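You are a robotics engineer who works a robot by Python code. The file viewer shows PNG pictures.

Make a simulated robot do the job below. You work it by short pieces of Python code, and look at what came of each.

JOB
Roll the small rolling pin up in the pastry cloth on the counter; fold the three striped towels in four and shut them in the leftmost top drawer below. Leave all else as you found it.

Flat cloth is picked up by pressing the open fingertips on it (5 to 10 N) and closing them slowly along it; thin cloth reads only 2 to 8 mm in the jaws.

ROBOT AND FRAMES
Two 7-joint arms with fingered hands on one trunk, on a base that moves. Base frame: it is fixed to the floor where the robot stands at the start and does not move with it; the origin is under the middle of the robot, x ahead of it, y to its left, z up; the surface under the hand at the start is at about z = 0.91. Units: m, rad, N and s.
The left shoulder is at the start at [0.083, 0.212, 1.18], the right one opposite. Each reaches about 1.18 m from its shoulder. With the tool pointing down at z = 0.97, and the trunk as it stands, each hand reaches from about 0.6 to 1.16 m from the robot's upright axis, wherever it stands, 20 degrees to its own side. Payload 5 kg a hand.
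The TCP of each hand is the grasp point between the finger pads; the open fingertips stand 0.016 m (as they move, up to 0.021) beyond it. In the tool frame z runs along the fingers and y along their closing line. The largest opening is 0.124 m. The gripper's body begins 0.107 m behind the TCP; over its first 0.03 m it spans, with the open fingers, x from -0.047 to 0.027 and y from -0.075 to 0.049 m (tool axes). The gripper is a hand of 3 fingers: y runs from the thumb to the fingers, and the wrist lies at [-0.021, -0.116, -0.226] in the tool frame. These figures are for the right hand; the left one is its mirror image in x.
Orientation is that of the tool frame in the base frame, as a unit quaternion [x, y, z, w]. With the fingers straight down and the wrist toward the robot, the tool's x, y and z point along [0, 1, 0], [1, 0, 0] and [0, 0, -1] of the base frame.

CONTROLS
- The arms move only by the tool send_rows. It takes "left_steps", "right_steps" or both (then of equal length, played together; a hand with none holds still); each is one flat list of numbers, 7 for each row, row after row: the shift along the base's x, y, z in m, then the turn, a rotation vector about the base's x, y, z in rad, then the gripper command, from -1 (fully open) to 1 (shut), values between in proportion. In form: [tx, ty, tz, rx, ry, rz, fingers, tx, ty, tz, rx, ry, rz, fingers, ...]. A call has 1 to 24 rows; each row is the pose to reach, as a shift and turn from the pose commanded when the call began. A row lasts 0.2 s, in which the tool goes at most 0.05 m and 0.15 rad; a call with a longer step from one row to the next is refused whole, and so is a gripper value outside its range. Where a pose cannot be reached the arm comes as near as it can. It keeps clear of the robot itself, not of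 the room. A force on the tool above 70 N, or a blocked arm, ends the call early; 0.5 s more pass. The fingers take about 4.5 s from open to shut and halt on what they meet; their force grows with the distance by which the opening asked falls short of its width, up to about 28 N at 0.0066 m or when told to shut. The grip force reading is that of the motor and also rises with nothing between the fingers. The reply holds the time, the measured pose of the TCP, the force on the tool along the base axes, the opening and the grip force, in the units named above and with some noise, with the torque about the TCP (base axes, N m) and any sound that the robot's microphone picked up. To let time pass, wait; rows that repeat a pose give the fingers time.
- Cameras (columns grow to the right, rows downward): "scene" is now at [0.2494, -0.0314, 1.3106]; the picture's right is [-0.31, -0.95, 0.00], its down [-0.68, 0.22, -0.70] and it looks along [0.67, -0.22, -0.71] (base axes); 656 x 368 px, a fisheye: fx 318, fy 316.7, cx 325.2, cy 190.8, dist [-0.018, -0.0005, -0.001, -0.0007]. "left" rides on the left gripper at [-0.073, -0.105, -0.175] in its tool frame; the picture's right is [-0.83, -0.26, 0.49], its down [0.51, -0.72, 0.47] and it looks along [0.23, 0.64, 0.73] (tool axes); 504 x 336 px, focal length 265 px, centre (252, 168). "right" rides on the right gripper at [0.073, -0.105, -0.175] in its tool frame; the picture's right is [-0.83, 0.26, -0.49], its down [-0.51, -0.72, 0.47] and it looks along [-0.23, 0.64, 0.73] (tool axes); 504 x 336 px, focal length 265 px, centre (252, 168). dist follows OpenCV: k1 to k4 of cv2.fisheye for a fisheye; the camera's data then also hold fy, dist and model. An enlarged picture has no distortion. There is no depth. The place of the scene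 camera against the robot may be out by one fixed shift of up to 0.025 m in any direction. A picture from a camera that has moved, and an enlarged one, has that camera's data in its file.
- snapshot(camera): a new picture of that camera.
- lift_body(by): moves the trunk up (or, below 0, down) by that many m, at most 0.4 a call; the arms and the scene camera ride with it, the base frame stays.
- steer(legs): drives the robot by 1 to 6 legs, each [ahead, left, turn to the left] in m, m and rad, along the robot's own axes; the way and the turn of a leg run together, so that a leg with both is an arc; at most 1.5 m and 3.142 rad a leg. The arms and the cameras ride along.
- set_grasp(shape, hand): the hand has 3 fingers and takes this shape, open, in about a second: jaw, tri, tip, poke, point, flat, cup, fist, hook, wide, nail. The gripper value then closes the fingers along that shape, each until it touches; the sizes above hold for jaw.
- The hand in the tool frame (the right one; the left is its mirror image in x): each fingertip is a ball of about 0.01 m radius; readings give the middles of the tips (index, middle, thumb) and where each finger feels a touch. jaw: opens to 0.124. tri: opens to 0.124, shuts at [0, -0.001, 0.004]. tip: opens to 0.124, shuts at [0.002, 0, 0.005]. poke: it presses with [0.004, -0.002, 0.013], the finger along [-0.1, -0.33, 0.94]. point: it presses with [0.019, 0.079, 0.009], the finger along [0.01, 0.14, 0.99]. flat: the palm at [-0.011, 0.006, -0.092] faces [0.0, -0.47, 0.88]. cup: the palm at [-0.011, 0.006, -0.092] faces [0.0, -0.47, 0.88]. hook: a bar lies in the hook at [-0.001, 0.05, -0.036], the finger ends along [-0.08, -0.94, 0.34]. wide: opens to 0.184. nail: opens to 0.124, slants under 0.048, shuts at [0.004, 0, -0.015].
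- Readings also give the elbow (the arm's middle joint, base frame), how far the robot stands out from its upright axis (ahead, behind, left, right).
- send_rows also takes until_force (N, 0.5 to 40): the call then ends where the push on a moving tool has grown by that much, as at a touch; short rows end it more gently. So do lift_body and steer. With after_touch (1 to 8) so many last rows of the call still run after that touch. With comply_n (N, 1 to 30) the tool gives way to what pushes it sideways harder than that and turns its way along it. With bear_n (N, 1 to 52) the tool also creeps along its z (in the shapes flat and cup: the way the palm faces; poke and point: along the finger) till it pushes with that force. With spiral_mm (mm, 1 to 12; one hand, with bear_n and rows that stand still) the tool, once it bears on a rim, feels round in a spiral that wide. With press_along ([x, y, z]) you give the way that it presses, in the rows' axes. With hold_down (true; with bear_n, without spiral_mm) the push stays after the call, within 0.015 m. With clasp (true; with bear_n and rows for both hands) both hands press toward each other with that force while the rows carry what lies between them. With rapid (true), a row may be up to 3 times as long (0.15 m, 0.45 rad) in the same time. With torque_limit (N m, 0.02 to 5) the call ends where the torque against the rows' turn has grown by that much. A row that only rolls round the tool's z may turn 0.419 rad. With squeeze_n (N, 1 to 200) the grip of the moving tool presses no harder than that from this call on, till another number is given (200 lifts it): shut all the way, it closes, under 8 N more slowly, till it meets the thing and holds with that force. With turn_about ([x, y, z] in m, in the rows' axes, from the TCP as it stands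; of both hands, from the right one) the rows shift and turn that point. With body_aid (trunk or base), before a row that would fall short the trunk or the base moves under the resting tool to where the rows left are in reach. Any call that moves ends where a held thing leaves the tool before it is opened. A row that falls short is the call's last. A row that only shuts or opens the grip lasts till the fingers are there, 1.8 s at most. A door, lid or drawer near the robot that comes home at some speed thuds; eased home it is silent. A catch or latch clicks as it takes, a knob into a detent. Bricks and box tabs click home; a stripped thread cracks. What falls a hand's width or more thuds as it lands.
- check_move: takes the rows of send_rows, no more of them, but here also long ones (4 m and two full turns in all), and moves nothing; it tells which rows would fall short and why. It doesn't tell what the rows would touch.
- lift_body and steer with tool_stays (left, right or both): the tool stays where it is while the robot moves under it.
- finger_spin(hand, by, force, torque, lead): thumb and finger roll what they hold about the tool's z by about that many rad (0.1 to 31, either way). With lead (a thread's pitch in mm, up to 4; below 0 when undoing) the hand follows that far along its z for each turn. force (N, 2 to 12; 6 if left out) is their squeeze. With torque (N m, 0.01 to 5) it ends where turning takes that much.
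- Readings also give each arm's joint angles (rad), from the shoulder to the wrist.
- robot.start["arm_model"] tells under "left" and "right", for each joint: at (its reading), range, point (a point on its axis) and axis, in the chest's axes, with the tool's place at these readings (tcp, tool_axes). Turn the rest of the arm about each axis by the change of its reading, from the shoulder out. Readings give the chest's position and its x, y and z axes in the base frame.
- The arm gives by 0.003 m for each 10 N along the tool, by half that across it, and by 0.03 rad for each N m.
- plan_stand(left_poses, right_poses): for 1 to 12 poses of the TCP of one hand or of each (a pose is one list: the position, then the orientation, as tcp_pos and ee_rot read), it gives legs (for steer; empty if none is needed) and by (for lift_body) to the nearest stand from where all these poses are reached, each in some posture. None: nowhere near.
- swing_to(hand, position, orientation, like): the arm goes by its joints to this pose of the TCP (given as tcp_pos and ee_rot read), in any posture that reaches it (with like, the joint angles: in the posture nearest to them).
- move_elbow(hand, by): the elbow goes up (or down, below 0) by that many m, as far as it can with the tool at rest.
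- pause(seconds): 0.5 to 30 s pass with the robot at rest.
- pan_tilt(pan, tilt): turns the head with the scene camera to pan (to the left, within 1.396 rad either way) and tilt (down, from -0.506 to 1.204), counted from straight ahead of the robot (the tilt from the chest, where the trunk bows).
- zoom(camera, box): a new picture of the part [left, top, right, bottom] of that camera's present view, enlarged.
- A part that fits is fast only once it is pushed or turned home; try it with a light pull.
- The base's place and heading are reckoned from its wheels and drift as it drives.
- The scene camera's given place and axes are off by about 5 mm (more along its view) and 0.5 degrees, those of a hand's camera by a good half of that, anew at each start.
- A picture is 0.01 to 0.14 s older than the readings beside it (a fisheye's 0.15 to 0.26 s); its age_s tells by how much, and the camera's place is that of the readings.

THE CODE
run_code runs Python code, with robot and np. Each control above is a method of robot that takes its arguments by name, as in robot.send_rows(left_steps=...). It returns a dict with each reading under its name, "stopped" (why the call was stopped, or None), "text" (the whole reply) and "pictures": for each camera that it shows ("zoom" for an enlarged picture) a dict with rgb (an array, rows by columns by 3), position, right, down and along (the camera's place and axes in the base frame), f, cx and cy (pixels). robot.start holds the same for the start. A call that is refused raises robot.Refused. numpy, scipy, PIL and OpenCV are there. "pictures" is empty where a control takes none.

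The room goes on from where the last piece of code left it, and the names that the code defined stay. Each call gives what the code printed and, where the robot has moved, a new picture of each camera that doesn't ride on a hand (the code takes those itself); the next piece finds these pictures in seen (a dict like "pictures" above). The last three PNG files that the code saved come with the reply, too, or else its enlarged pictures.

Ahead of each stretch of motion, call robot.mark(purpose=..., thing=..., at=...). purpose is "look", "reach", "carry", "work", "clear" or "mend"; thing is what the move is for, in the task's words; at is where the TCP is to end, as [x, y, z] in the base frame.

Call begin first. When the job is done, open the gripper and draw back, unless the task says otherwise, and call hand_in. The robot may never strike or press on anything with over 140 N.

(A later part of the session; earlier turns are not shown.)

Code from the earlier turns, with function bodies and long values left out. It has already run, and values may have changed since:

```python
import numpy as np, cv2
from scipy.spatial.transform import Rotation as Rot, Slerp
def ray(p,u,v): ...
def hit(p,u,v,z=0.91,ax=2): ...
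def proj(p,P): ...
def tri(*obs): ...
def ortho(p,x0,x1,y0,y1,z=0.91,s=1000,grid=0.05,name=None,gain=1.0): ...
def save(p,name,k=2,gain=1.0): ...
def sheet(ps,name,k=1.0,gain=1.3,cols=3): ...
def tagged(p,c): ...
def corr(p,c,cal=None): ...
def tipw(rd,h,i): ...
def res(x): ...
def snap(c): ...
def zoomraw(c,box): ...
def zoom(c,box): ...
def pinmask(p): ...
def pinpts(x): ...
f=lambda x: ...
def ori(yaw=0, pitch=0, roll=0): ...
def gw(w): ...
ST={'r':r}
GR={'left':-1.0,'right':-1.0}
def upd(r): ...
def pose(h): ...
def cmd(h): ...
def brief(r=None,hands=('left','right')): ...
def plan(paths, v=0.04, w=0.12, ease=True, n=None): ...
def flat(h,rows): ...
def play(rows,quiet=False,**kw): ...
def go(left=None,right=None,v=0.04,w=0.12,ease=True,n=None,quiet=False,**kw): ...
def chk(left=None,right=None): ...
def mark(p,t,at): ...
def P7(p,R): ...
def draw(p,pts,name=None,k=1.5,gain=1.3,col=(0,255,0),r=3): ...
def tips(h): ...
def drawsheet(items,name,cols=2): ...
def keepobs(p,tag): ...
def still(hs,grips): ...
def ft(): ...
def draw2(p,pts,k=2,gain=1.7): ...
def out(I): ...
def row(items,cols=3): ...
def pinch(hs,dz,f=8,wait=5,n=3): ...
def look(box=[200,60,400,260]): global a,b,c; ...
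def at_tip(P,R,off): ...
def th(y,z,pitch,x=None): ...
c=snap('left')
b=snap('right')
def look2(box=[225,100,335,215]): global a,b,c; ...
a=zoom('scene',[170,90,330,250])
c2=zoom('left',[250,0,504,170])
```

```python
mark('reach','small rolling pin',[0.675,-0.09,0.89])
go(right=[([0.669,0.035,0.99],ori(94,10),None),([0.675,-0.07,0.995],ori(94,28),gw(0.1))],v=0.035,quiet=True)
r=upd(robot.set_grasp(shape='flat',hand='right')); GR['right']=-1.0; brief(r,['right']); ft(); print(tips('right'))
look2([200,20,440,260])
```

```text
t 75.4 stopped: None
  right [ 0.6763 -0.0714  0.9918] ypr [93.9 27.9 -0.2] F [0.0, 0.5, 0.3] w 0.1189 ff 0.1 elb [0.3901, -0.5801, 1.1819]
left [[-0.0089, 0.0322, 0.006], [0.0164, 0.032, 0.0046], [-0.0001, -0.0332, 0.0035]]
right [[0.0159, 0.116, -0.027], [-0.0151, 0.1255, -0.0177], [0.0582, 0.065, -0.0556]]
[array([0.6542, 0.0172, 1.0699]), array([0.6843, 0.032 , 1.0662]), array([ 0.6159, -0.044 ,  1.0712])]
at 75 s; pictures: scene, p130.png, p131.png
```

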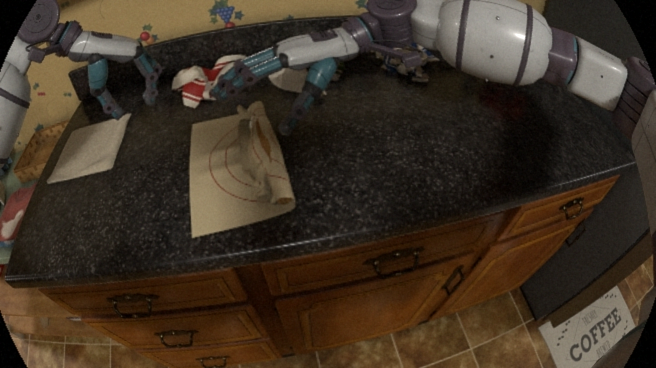

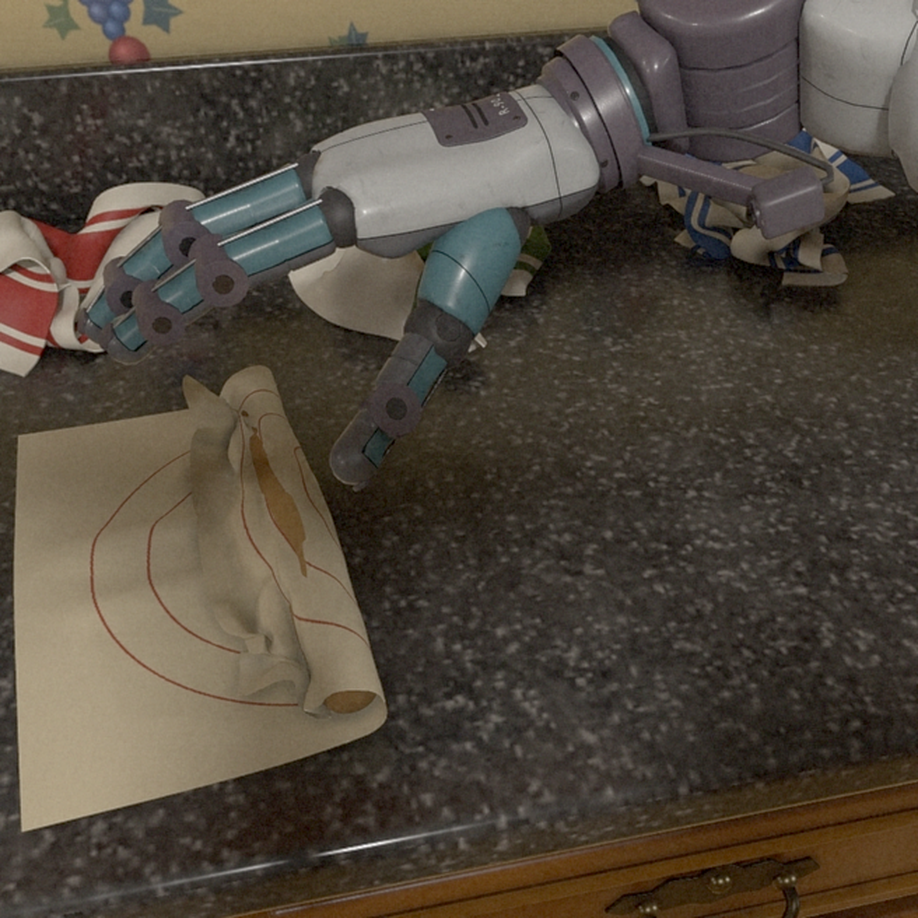

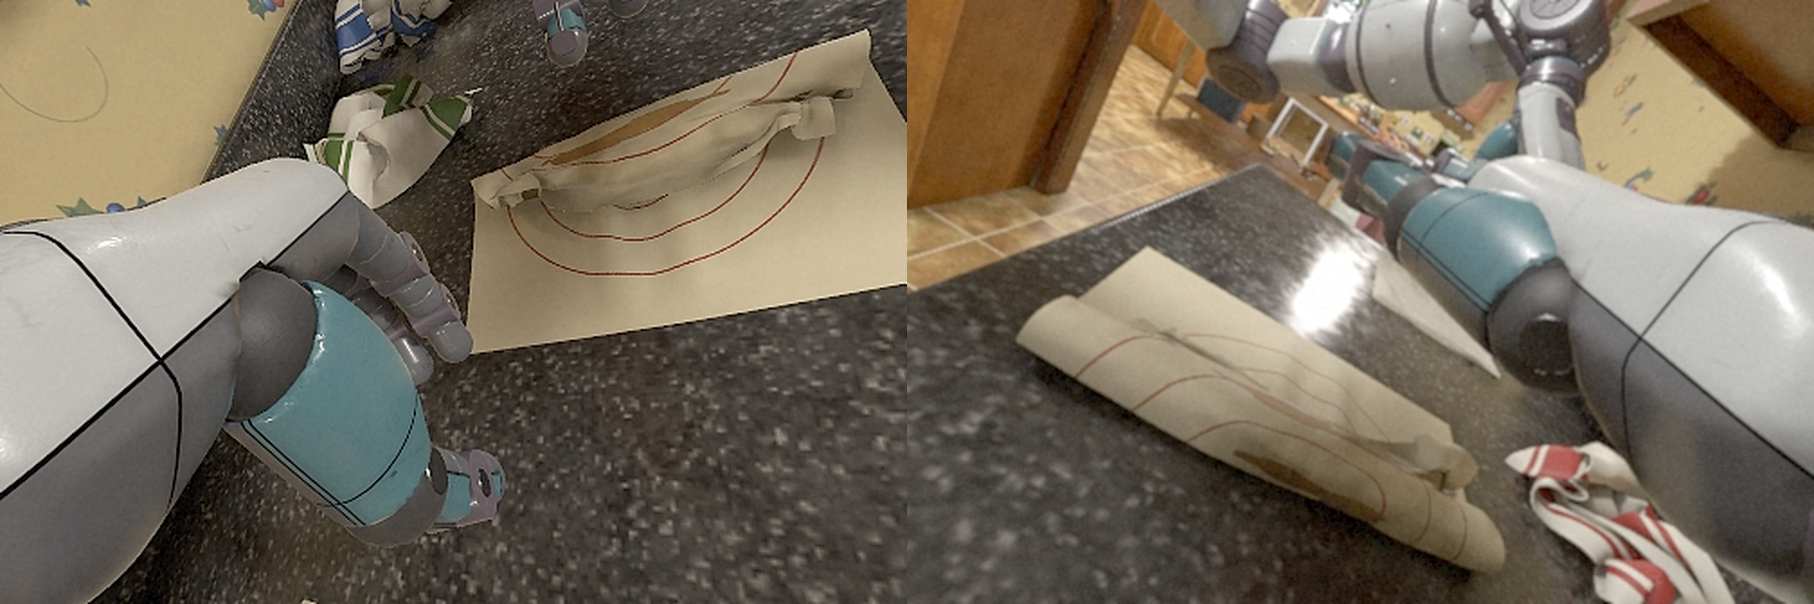

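```python
YR=93.4; fw=np.array([np.cos(np.radians(YR)),np.sin(np.radians(YR)),0])
RF=Rot.from_rotvec(fw*np.radians(2))*ori(YR,31)
p0=np.array([0.679,-0.083,0.872])
chk(right=[(p0,RF,None),(p0-0.12*fw,None,None),(p0+0.1*fw,None,None),(p0+0.22*fw,None,None)])
mark('reach','small rolling pin',p0)
go(right=[(p0+[0,0,0.022],RF,None)],v=0.03,quiet=True)
go(right=[(p0-[0,0,0.012],RF,None)],v=0.005,ease=False,until_force=2.0); ft(); print(tips('right'))
look2([200,60,380,240])
```

```text
every row is in reach
right fingertips at the last pose, as now bent (base frame): [[0.649, 0.22, 0.952], [0.679, 0.234, 0.948], [0.61, 0.159, 0.952]]
t 79.3 stopped: stopped in row 7 (right hand): the force on the tool changed by as much as was asked; the commanded pose now lies on the row's line, as far along as the tool got
  right [ 0.6804 -0.0837  0.8658] ypr [92.6 30.8  1.9] F [-0.1, 0.3, 0.1] w 0.1189 ff 0.1 elb [0.396, -0.571, 1.129]
   > right joints allow a turn about the tool's z of: [1.396, -2.269]
   > stopped in row 7 (right hand): the force on the tool changed by as much as was asked; the commanded pose now lies on the row's line, as far along as the tool got
left [[-0.0089, 0.0322, 0.006], [0.0164, 0.032, 0.0046], [-0.0001, -0.0332, 0.0035]]
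right [[0.0159, 0.1181, -0.0302], [-0.0153, 0.1304, -0.0241], [0.0519, 0.0691, -0.0576]]
[array([0.6617, 0.0013, 0.9526]), array([0.692 , 0.0169, 0.9528]), array([ 0.6292, -0.0569,  0.9521])]
at 80 s; pictures: scene, p132.png, p133.png
```

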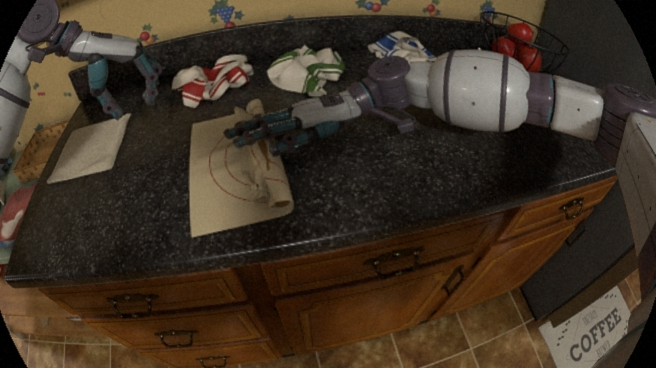

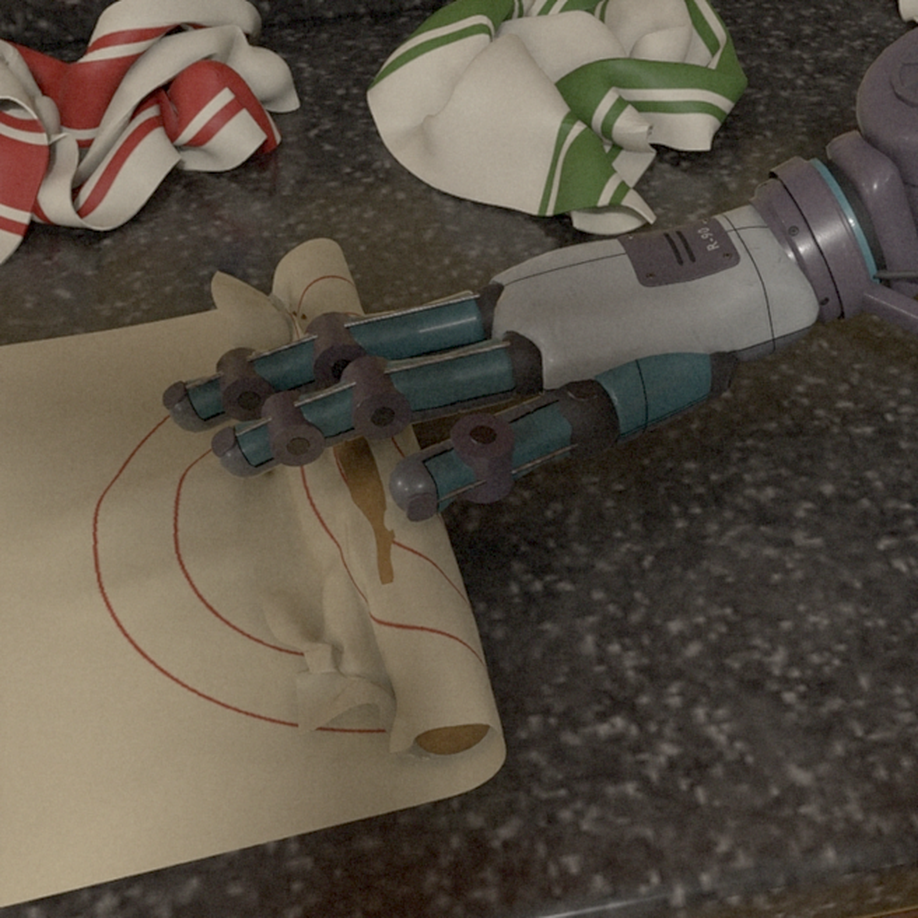

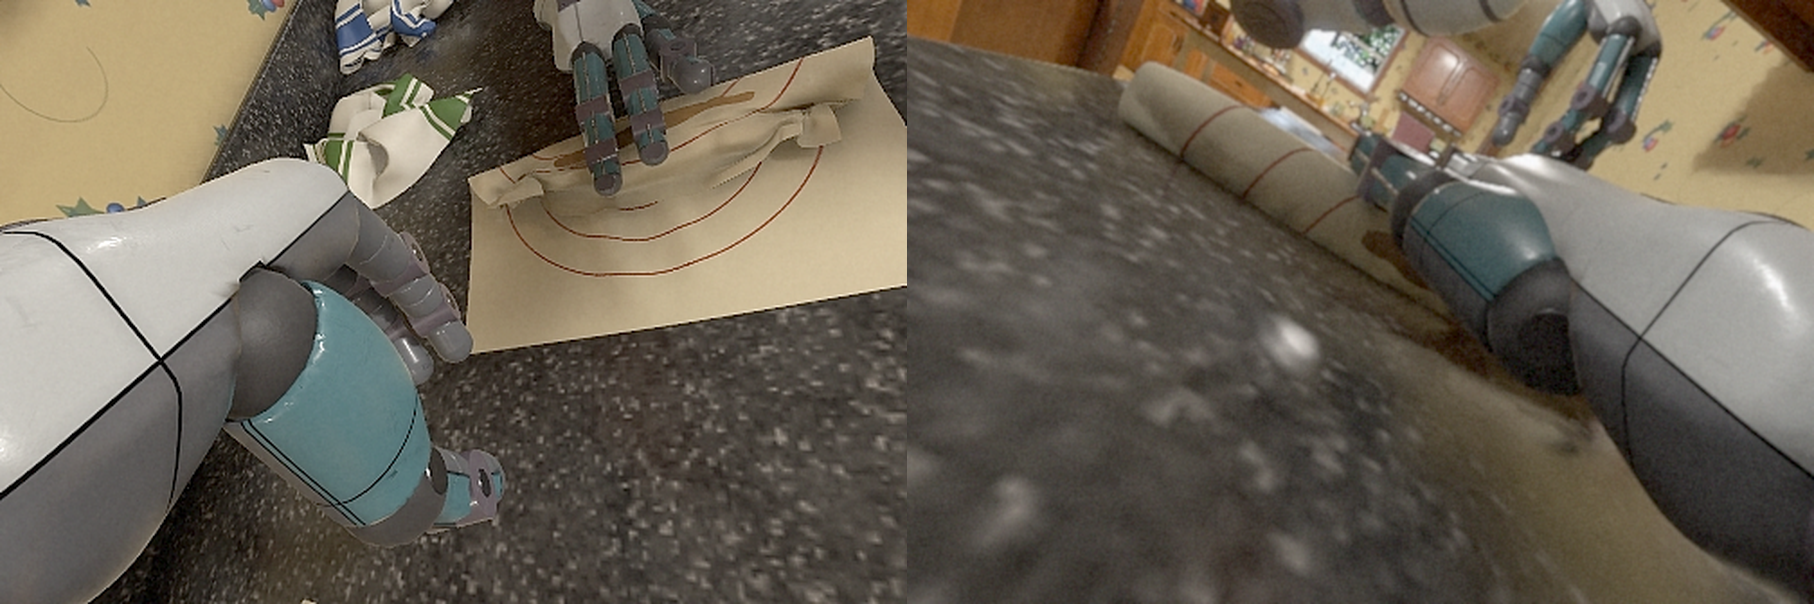

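```python
p,R=cmd('right')
mark('work','small rolling pin',p-0.1*fw)
rows=[(p-0.004*fw+[0,0,-0.001],RF,-1.0),(p-0.008*fw+[0,0,-0.003],RF,-1.0),(p-0.008*fw+[0,0,-0.003],RF,-1.0),(p-0.008*fw+[0,0,-0.003],RF,-1.0)]
for t in np.arange(1,11): rows.append((p-(0.008+0.006*t)*fw+[0,0,-0.003+0.0003*t],RF,-1.0))
play({'right':rows},bear_n=3); print(tips('right'))
look2([200,60,380,240])
```

```text
t 83.0 stopped: None
  right [ 0.6838 -0.1514  0.8561] ypr [92.2 31.3  2.4] F [-0.2, 0.1, 1.7] w 0.0 ff 0.1 elb [0.369, -0.5929, 1.1271]
   > right joints allow a turn about the tool's z of: [1.571, -2.094]
[array([ 0.6647, -0.0666,  0.9451]), array([ 0.6963, -0.0516,  0.9439]), array([ 0.6341, -0.1256,  0.9428])]
at 83 s; pictures: scene, p134.png, p135.png
```

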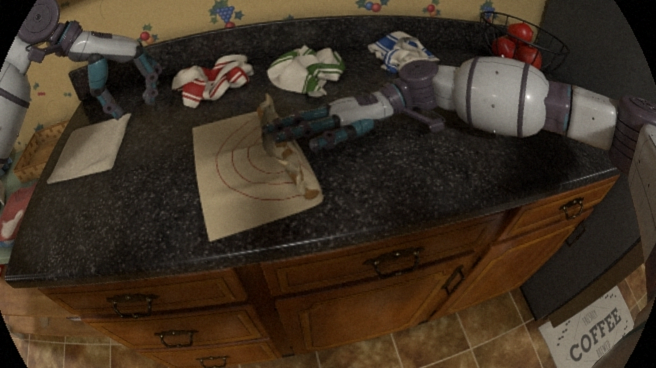

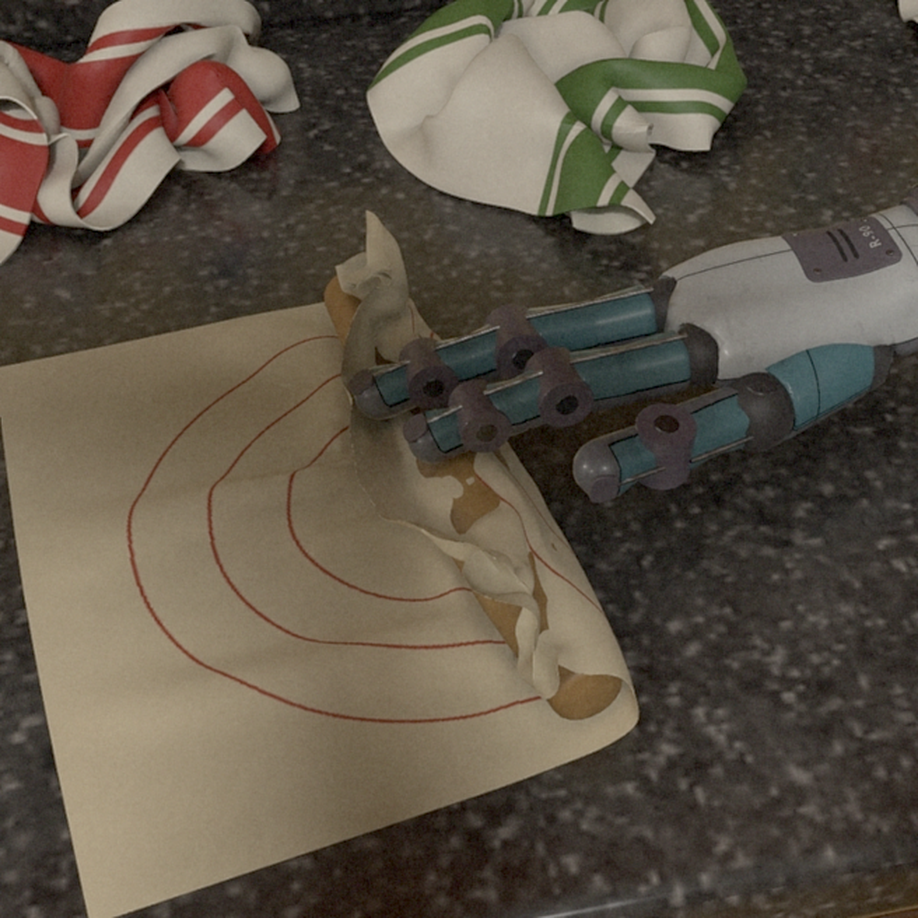

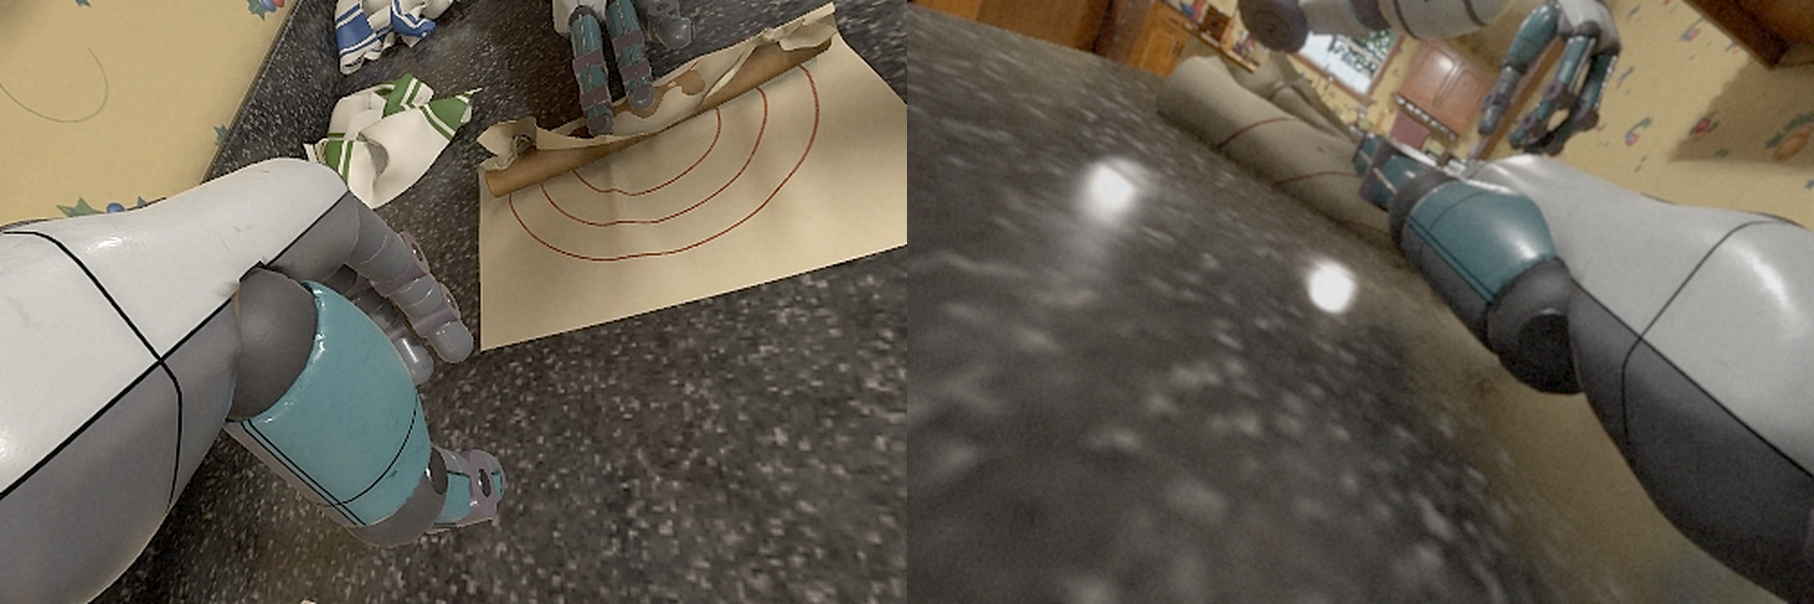

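```python
c2=zoom('left',[255,0,480,130]); a2=zoom('scene',[245,90,335,210])
out(draw(c2,[],k=3)); row([ortho(p,0.48,0.85,-0.14,0.11,z=zz,s=2400,gain=1.5,grid=0.02) for p,zz in ((c2,0.929),(a,0.912),(a,0.929))])
print(ST['r']['text'])
```

```text
time: 83.0
left_tcp_pos: [0.7503, 0.1899, 1.0358]
left_ee_rot: [0.977, 0.215, -0.001, 0.001]
left_force: [0.1, 0.4, 0.1]
left_moment: [-0.07, 0.01, -0.02]
left_gripper_width: 0.0445
left_finger_force: 0.1
left_shape: jaw
left_fingertips: [[-0.0089, 0.0322, 0.006], [0.0164, 0.032, 0.0046], [-0.0001, -0.0332, 0.0035]]
left_joint angles: [1.656, 0.794, -0.726, 1.735, 1.543, -1.494, -0.351]
left_elbow: [0.41, 0.5361, 1.0471]
right_tcp_pos: [0.6838, -0.1514, 0.8561]
right_ee_rot: [-0.024, 0.962, 0.269, -0.025]
right_force: [-0.2, 0.1, 1.7]
right_moment: [0.04, 0.04, 0.02]
right_gripper_width: 0.0
right_finger_force: 0.1
right_shape: flat
right_fingertips: [[0.0171, 0.1193, -0.031], [-0.0153, 0.1304, -0.0241], [0.0511, 0.0687, -0.0576]]
right_joint angles: [-1.185, 2.15, 1.386, 1.623, 2.787, -0.929, -1.648]
right_elbow: [0.369, -0.5929, 1.1271]
right joints allow a turn about the tool's z of: [1.571, -2.094]
trunk travel left (down, up): [-0.374, 0.19]
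robot x, y, heading: [-0.0007, 0.0013, 0.001]
stands out: [0.81, 0.28, 0.63, 0.68]
chest position: [0.0656, -0.0003, 1.1901]
chest axes: [[0.8546, 0.0, -0.5192], [0.0, 1.0, 0.0], [0.5192, 0.0, 0.8546]]
head pan, tilt: [-0.25, 0.852]
at 84 s; pictures: p136.png, p137.png
```

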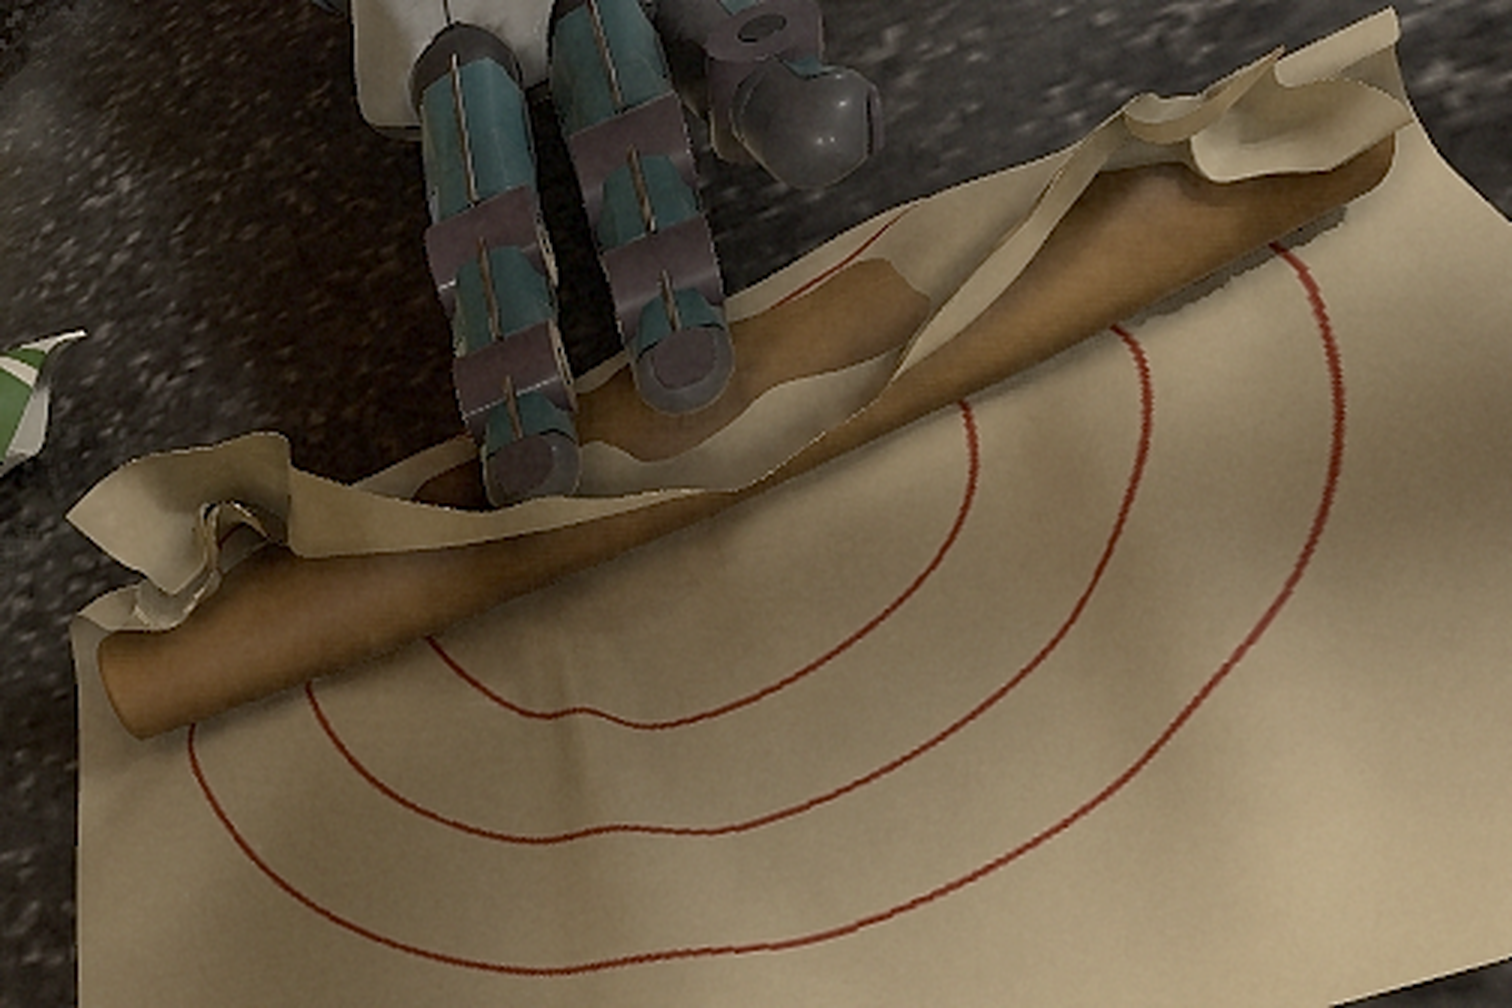

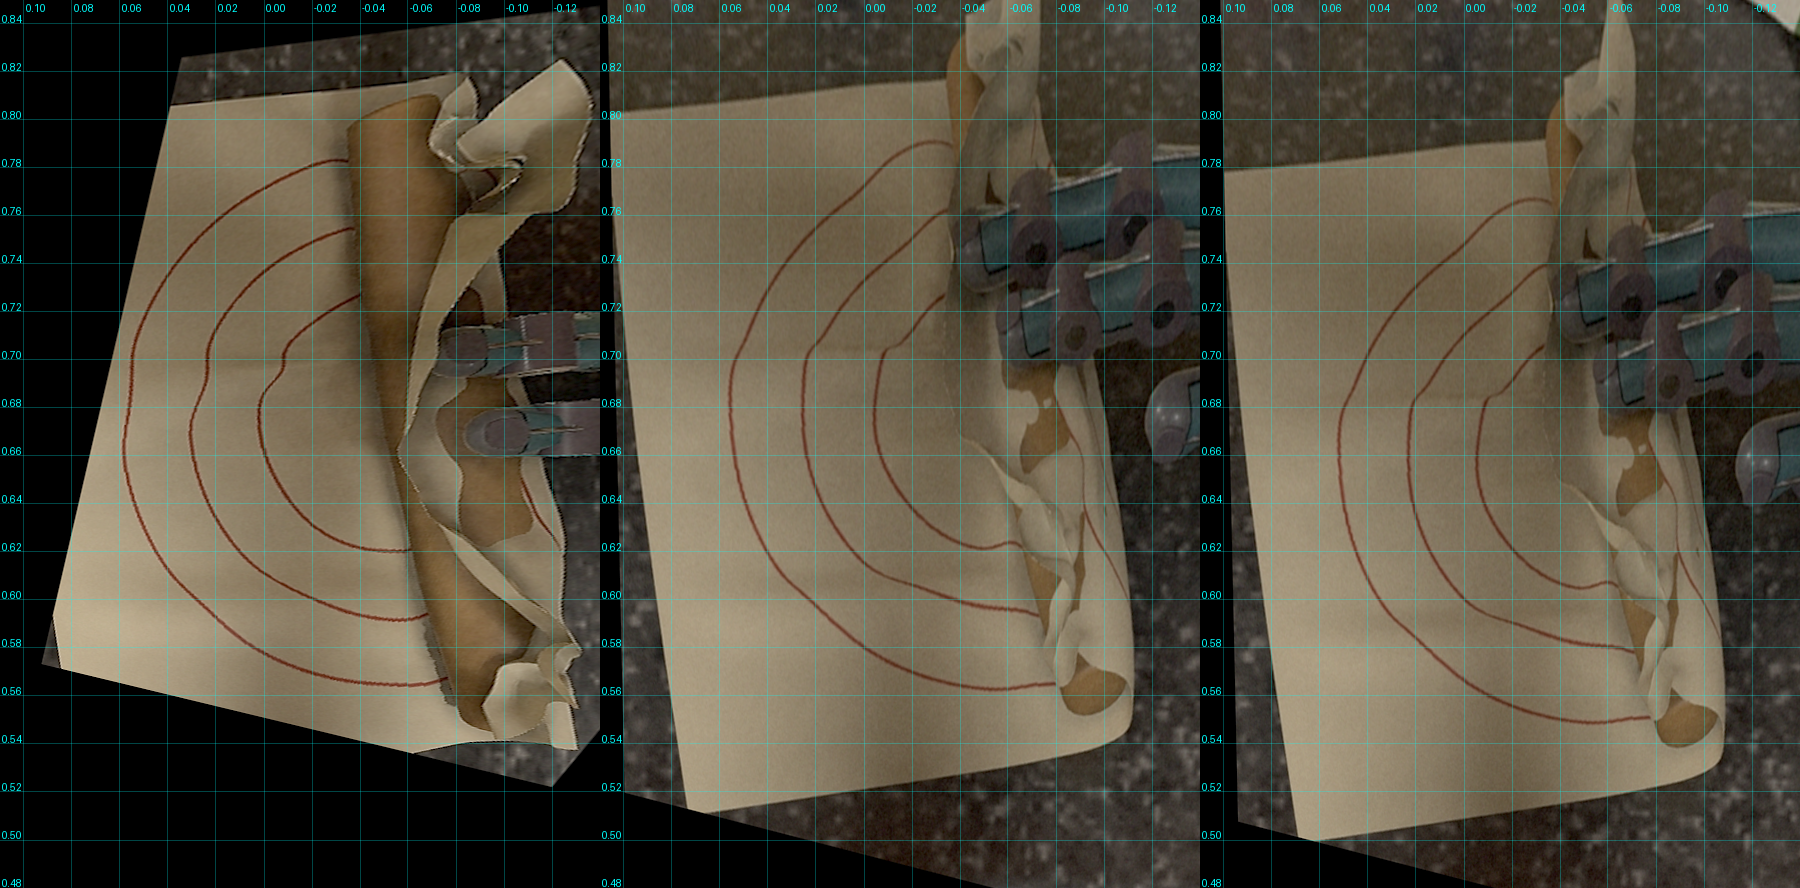

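```python
p,R=cmd('right')
fw2=np.array([np.cos(np.radians(97)),np.sin(np.radians(97)),0])
CP=np.array([0.0,0.105,-0.03])   # point under the fingers, tool frame
c0=p+R.apply(CP)
mark('work','small rolling pin',p+0.1*fw2)
rows=[]
for t in np.arange(1,15)/14:
    Rt=Rot.from_rotvec(fw2*np.radians(5*t))*R
    rows.append((c0+0.098*t*fw2+[0,0,0.002*t]-Rt.apply(CP),Rt,-1.0))
play({'right':rows},bear_n=2.5); print(tips('right'))
def look3():
    global a,c2
    a=zoom('scene',[170,70,350,250]); c2=zoom('left',[255,0,504,190])
    out(draw(a,[],gain=1.5,k=1.5)); out(draw(c2,[],k=2.6))
look3()
```

```text
t 88.0 stopped: None
  right [ 0.6646 -0.0548  0.8501] ypr [89.1 30.7  8.3] F [0.0, -0.2, 0.4] w 0.1189 ff 0.0 elb [0.414, -0.556, 1.1299]
   > right joints allow a turn about the tool's z of: [1.222, -1.571]
[array([0.6532, 0.0302, 0.9397]), array([0.6847, 0.0459, 0.9354]), array([ 0.6228, -0.028 ,  0.9406])]
at 88 s; pictures: scene, p138.png, p139.png
```

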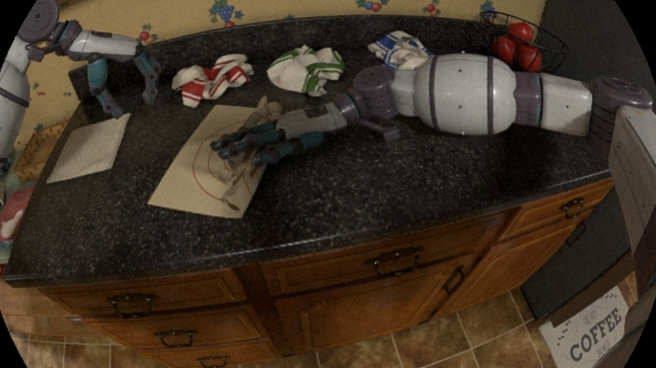

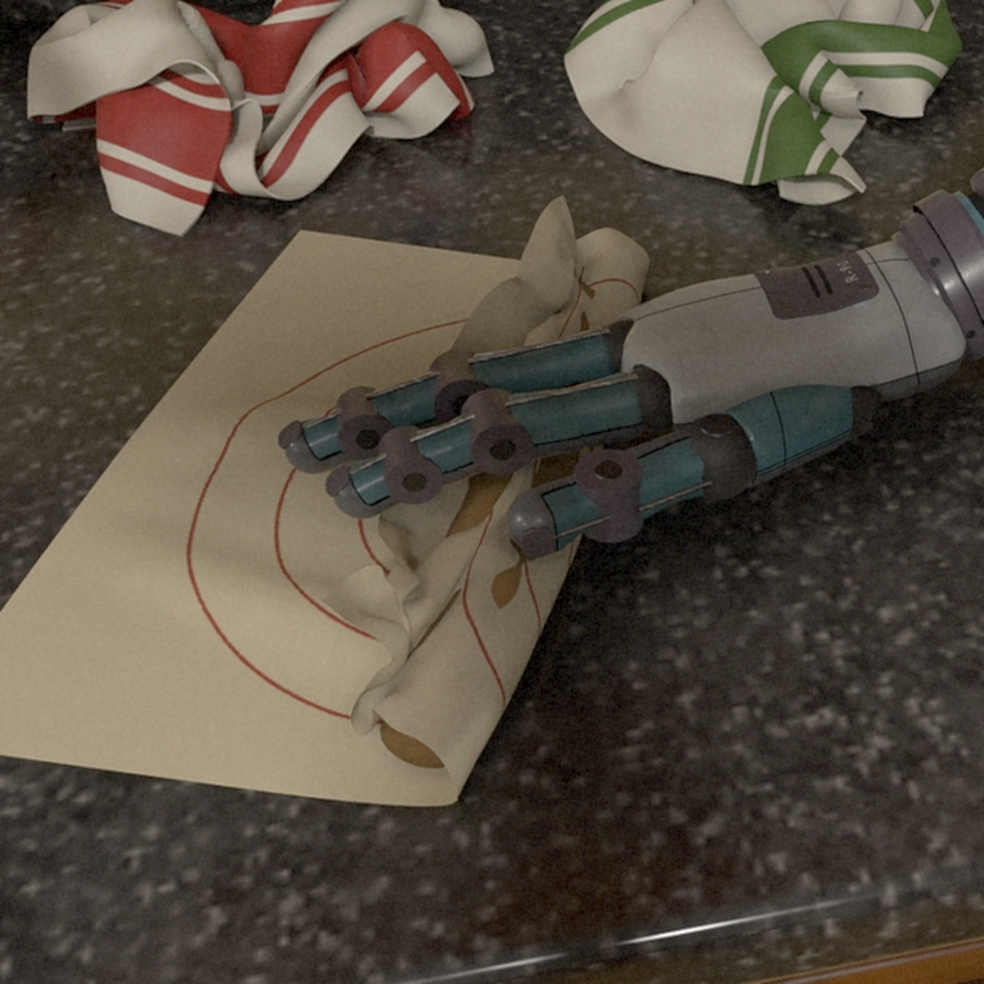

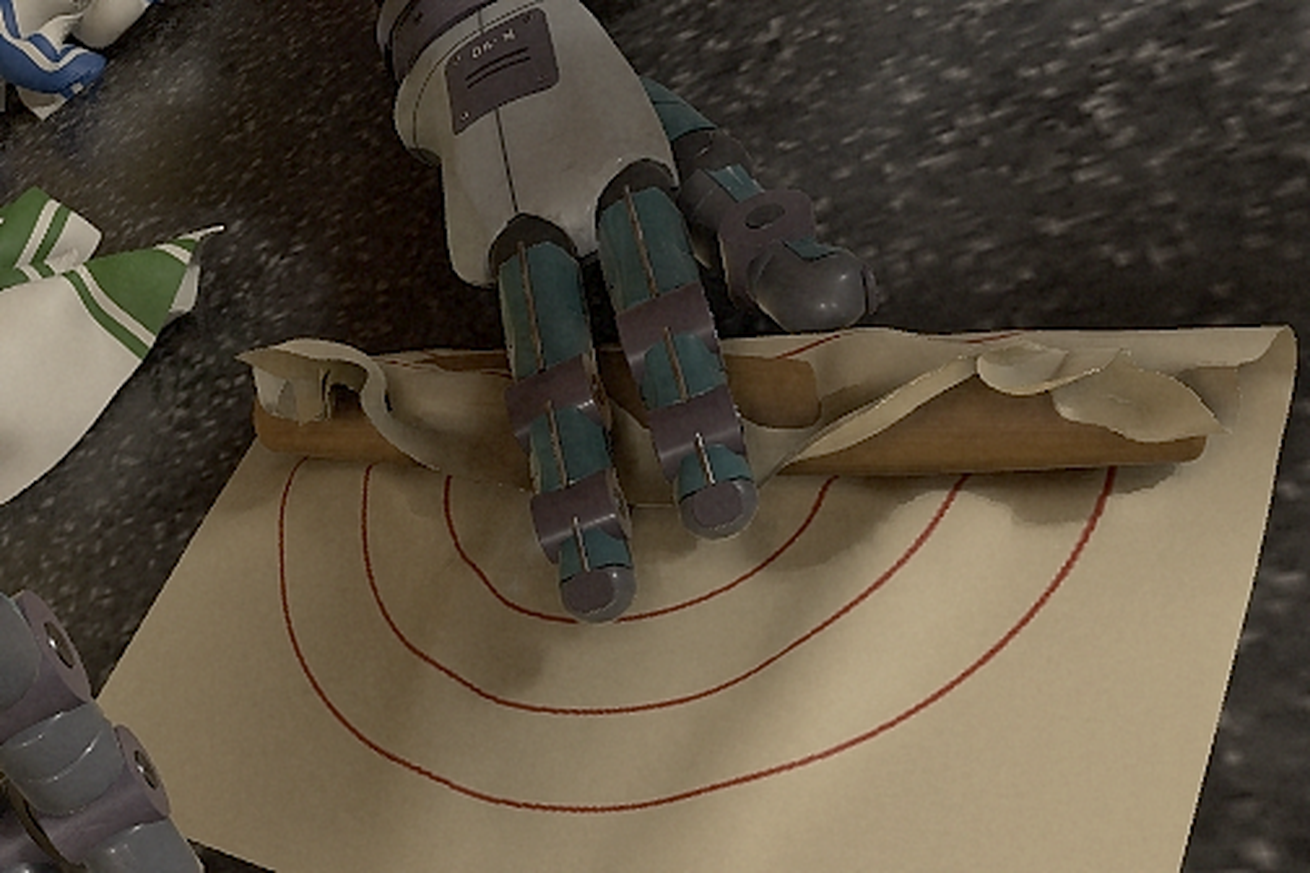

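```python
p,R=cmd('right')
mark('mend','small rolling pin',[0.655,-0.04,1.0])
go(right=[(p+[0,-0.004,0.04],None,None),([0.655,-0.04,1.0],ori(72,22),None)],v=0.035,quiet=True)
r=upd(robot.set_grasp(shape='jaw',hand='right')); GR['right']=-1.0; brief(r,['right'])
a=zoom('scene',[150,70,330,250]); c2=zoom('left',[255,0,504,190]); b=snap('right')
out(draw(a,[],gain=1.5,k=1.4)); row([draw(c2,[],k=1.8),draw(b,[],k=1.8)],2)
row([ortho(p,0.48,0.87,-0.11,0.14,z=0.929,s=2400,gain=1.5,grid=0.02) for p in (c2,b,a)])
```

```text
t 91.0 stopped: None
  right [ 0.6548 -0.0393  0.9989] ypr [72.  22.1  0.1] F [0.0, -0.1, 0.3] w 0.1184 ff 0.2 elb [0.3729, -0.576, 1.2941]
at 91 s; pictures: scene, p140.png, p141.png, p142.png
```

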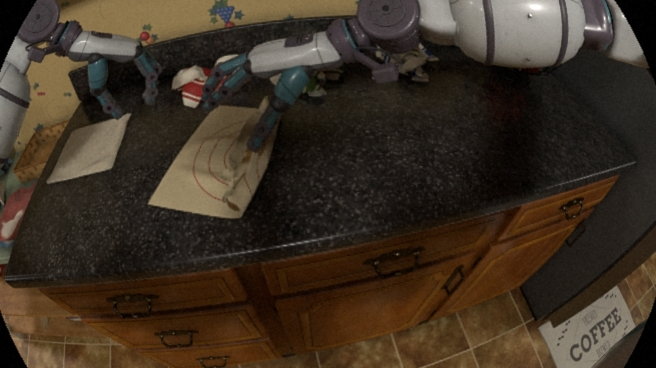

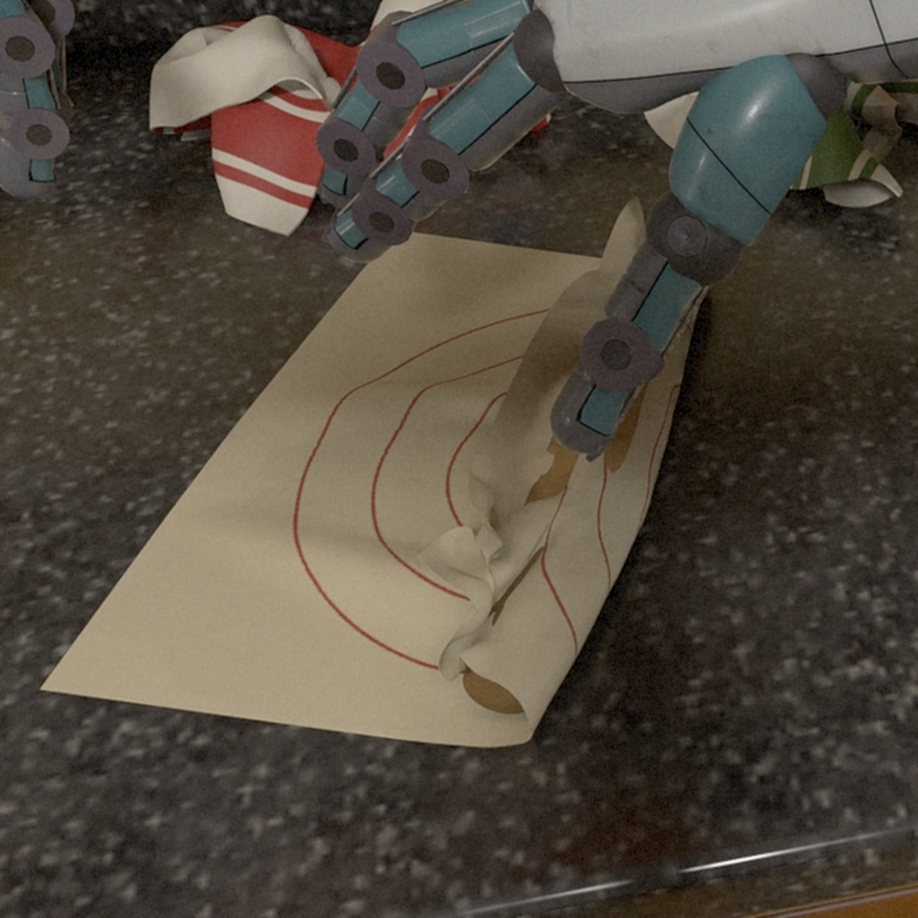

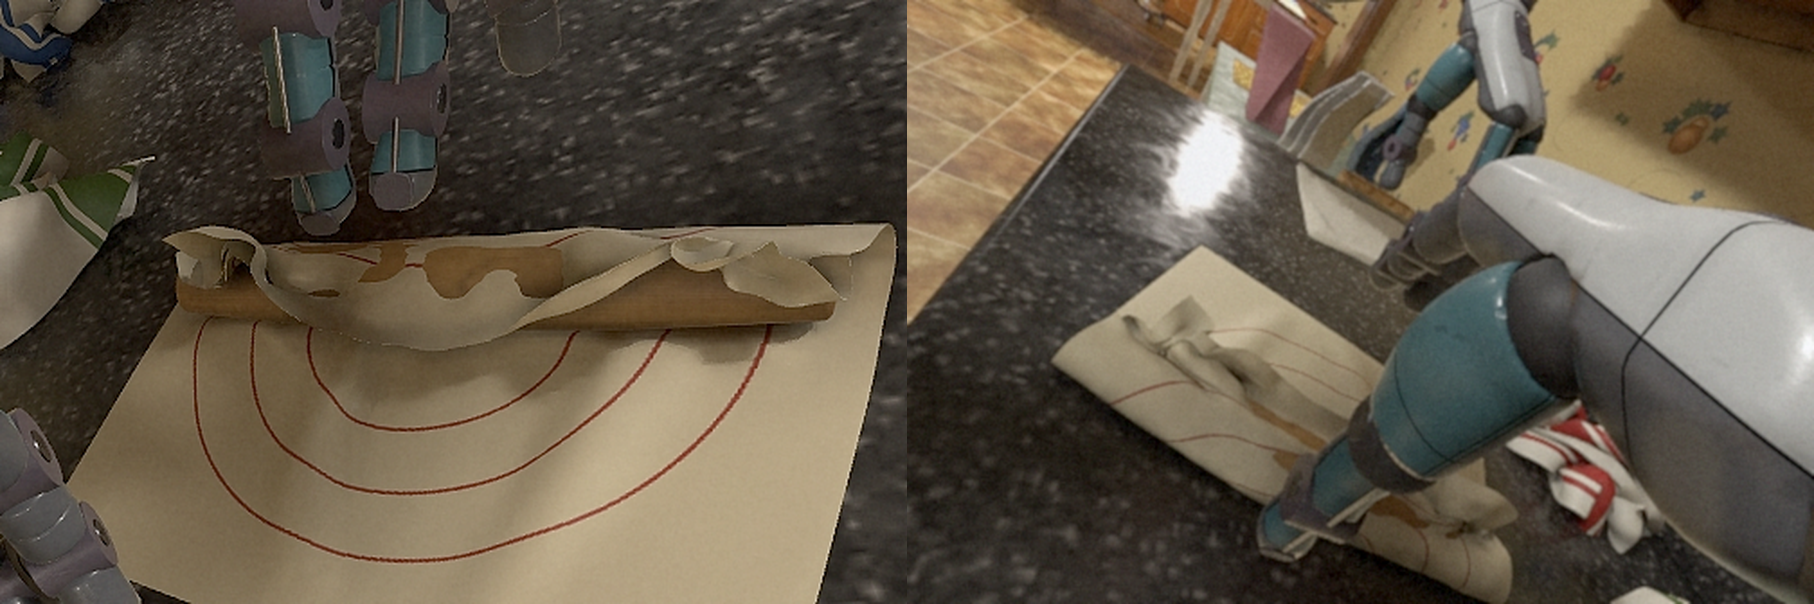

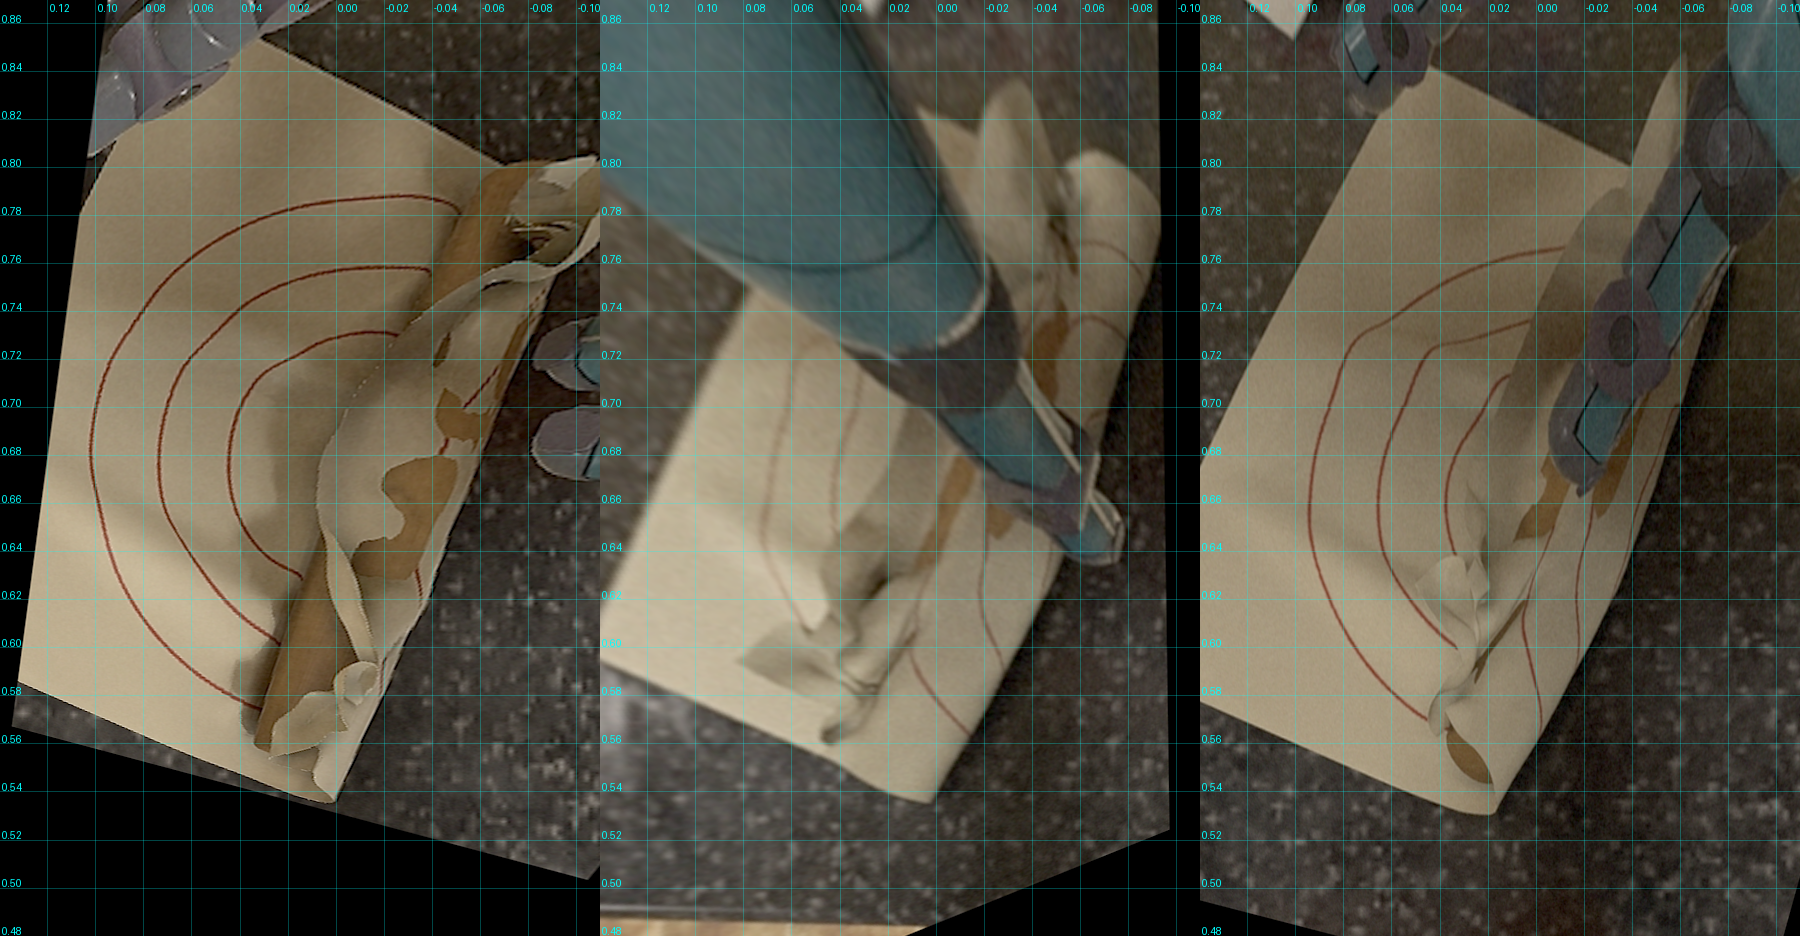

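```python
def gp(cx,cy,yaw,pitch,zc=0.9285,g=None):
    R=ori(yaw,pitch); return (np.array([cx,cy,zc])-R.apply([-0.002,0,0.005]),R,g)
mark('reach','small rolling pin',gp(0.670,-0.026,67,10)[0])
go(right=[gp(0.672,-0.022,67,14,0.975,gw(0.085)),gp(0.672,-0.022,67,10,0.93,gw(0.07))],n=11,quiet=True)
go(right=[gp(0.670,-0.026,67,15,0.9285,gw(0.046))],n=5,quiet=True)
go(right=[(None,None,1.0)],n=1,squeeze_n=10); ft()
def look3():
    global a,c2
    a=zoom('scene',[170,70,370,270]); c2=zoom('left',[255,0,504,170])
    out(draw(a,[],gain=1.5,k=1.4)); out(draw(c2,[],k=2.4))
look3()
```

```text
t 96.0 stopped: None
  right [ 0.6673 -0.0257  0.9345] ypr [67.  15.2 -0.1] F [-0.1, 0.9, 3.8] w 0.0331 ff 5.0 elb [0.4161, -0.5121, 1.3482]
   > right_touch: [[0.0082, 0.0178, 0.0108], -, -]
   > right joints allow a turn about the tool's z of: [0.175, -1.745]
left [[-0.0089, 0.0322, 0.006], [0.0164, 0.032, 0.0046], [-0.0001, -0.0332, 0.0035]]
right [[0.0073, 0.0236, 0.0049], [-0.0153, 0.0258, 0.0051], [0.0003, -0.0259, 0.0033]]
at 96 s; pictures: scene, p143.png, p144.png
```

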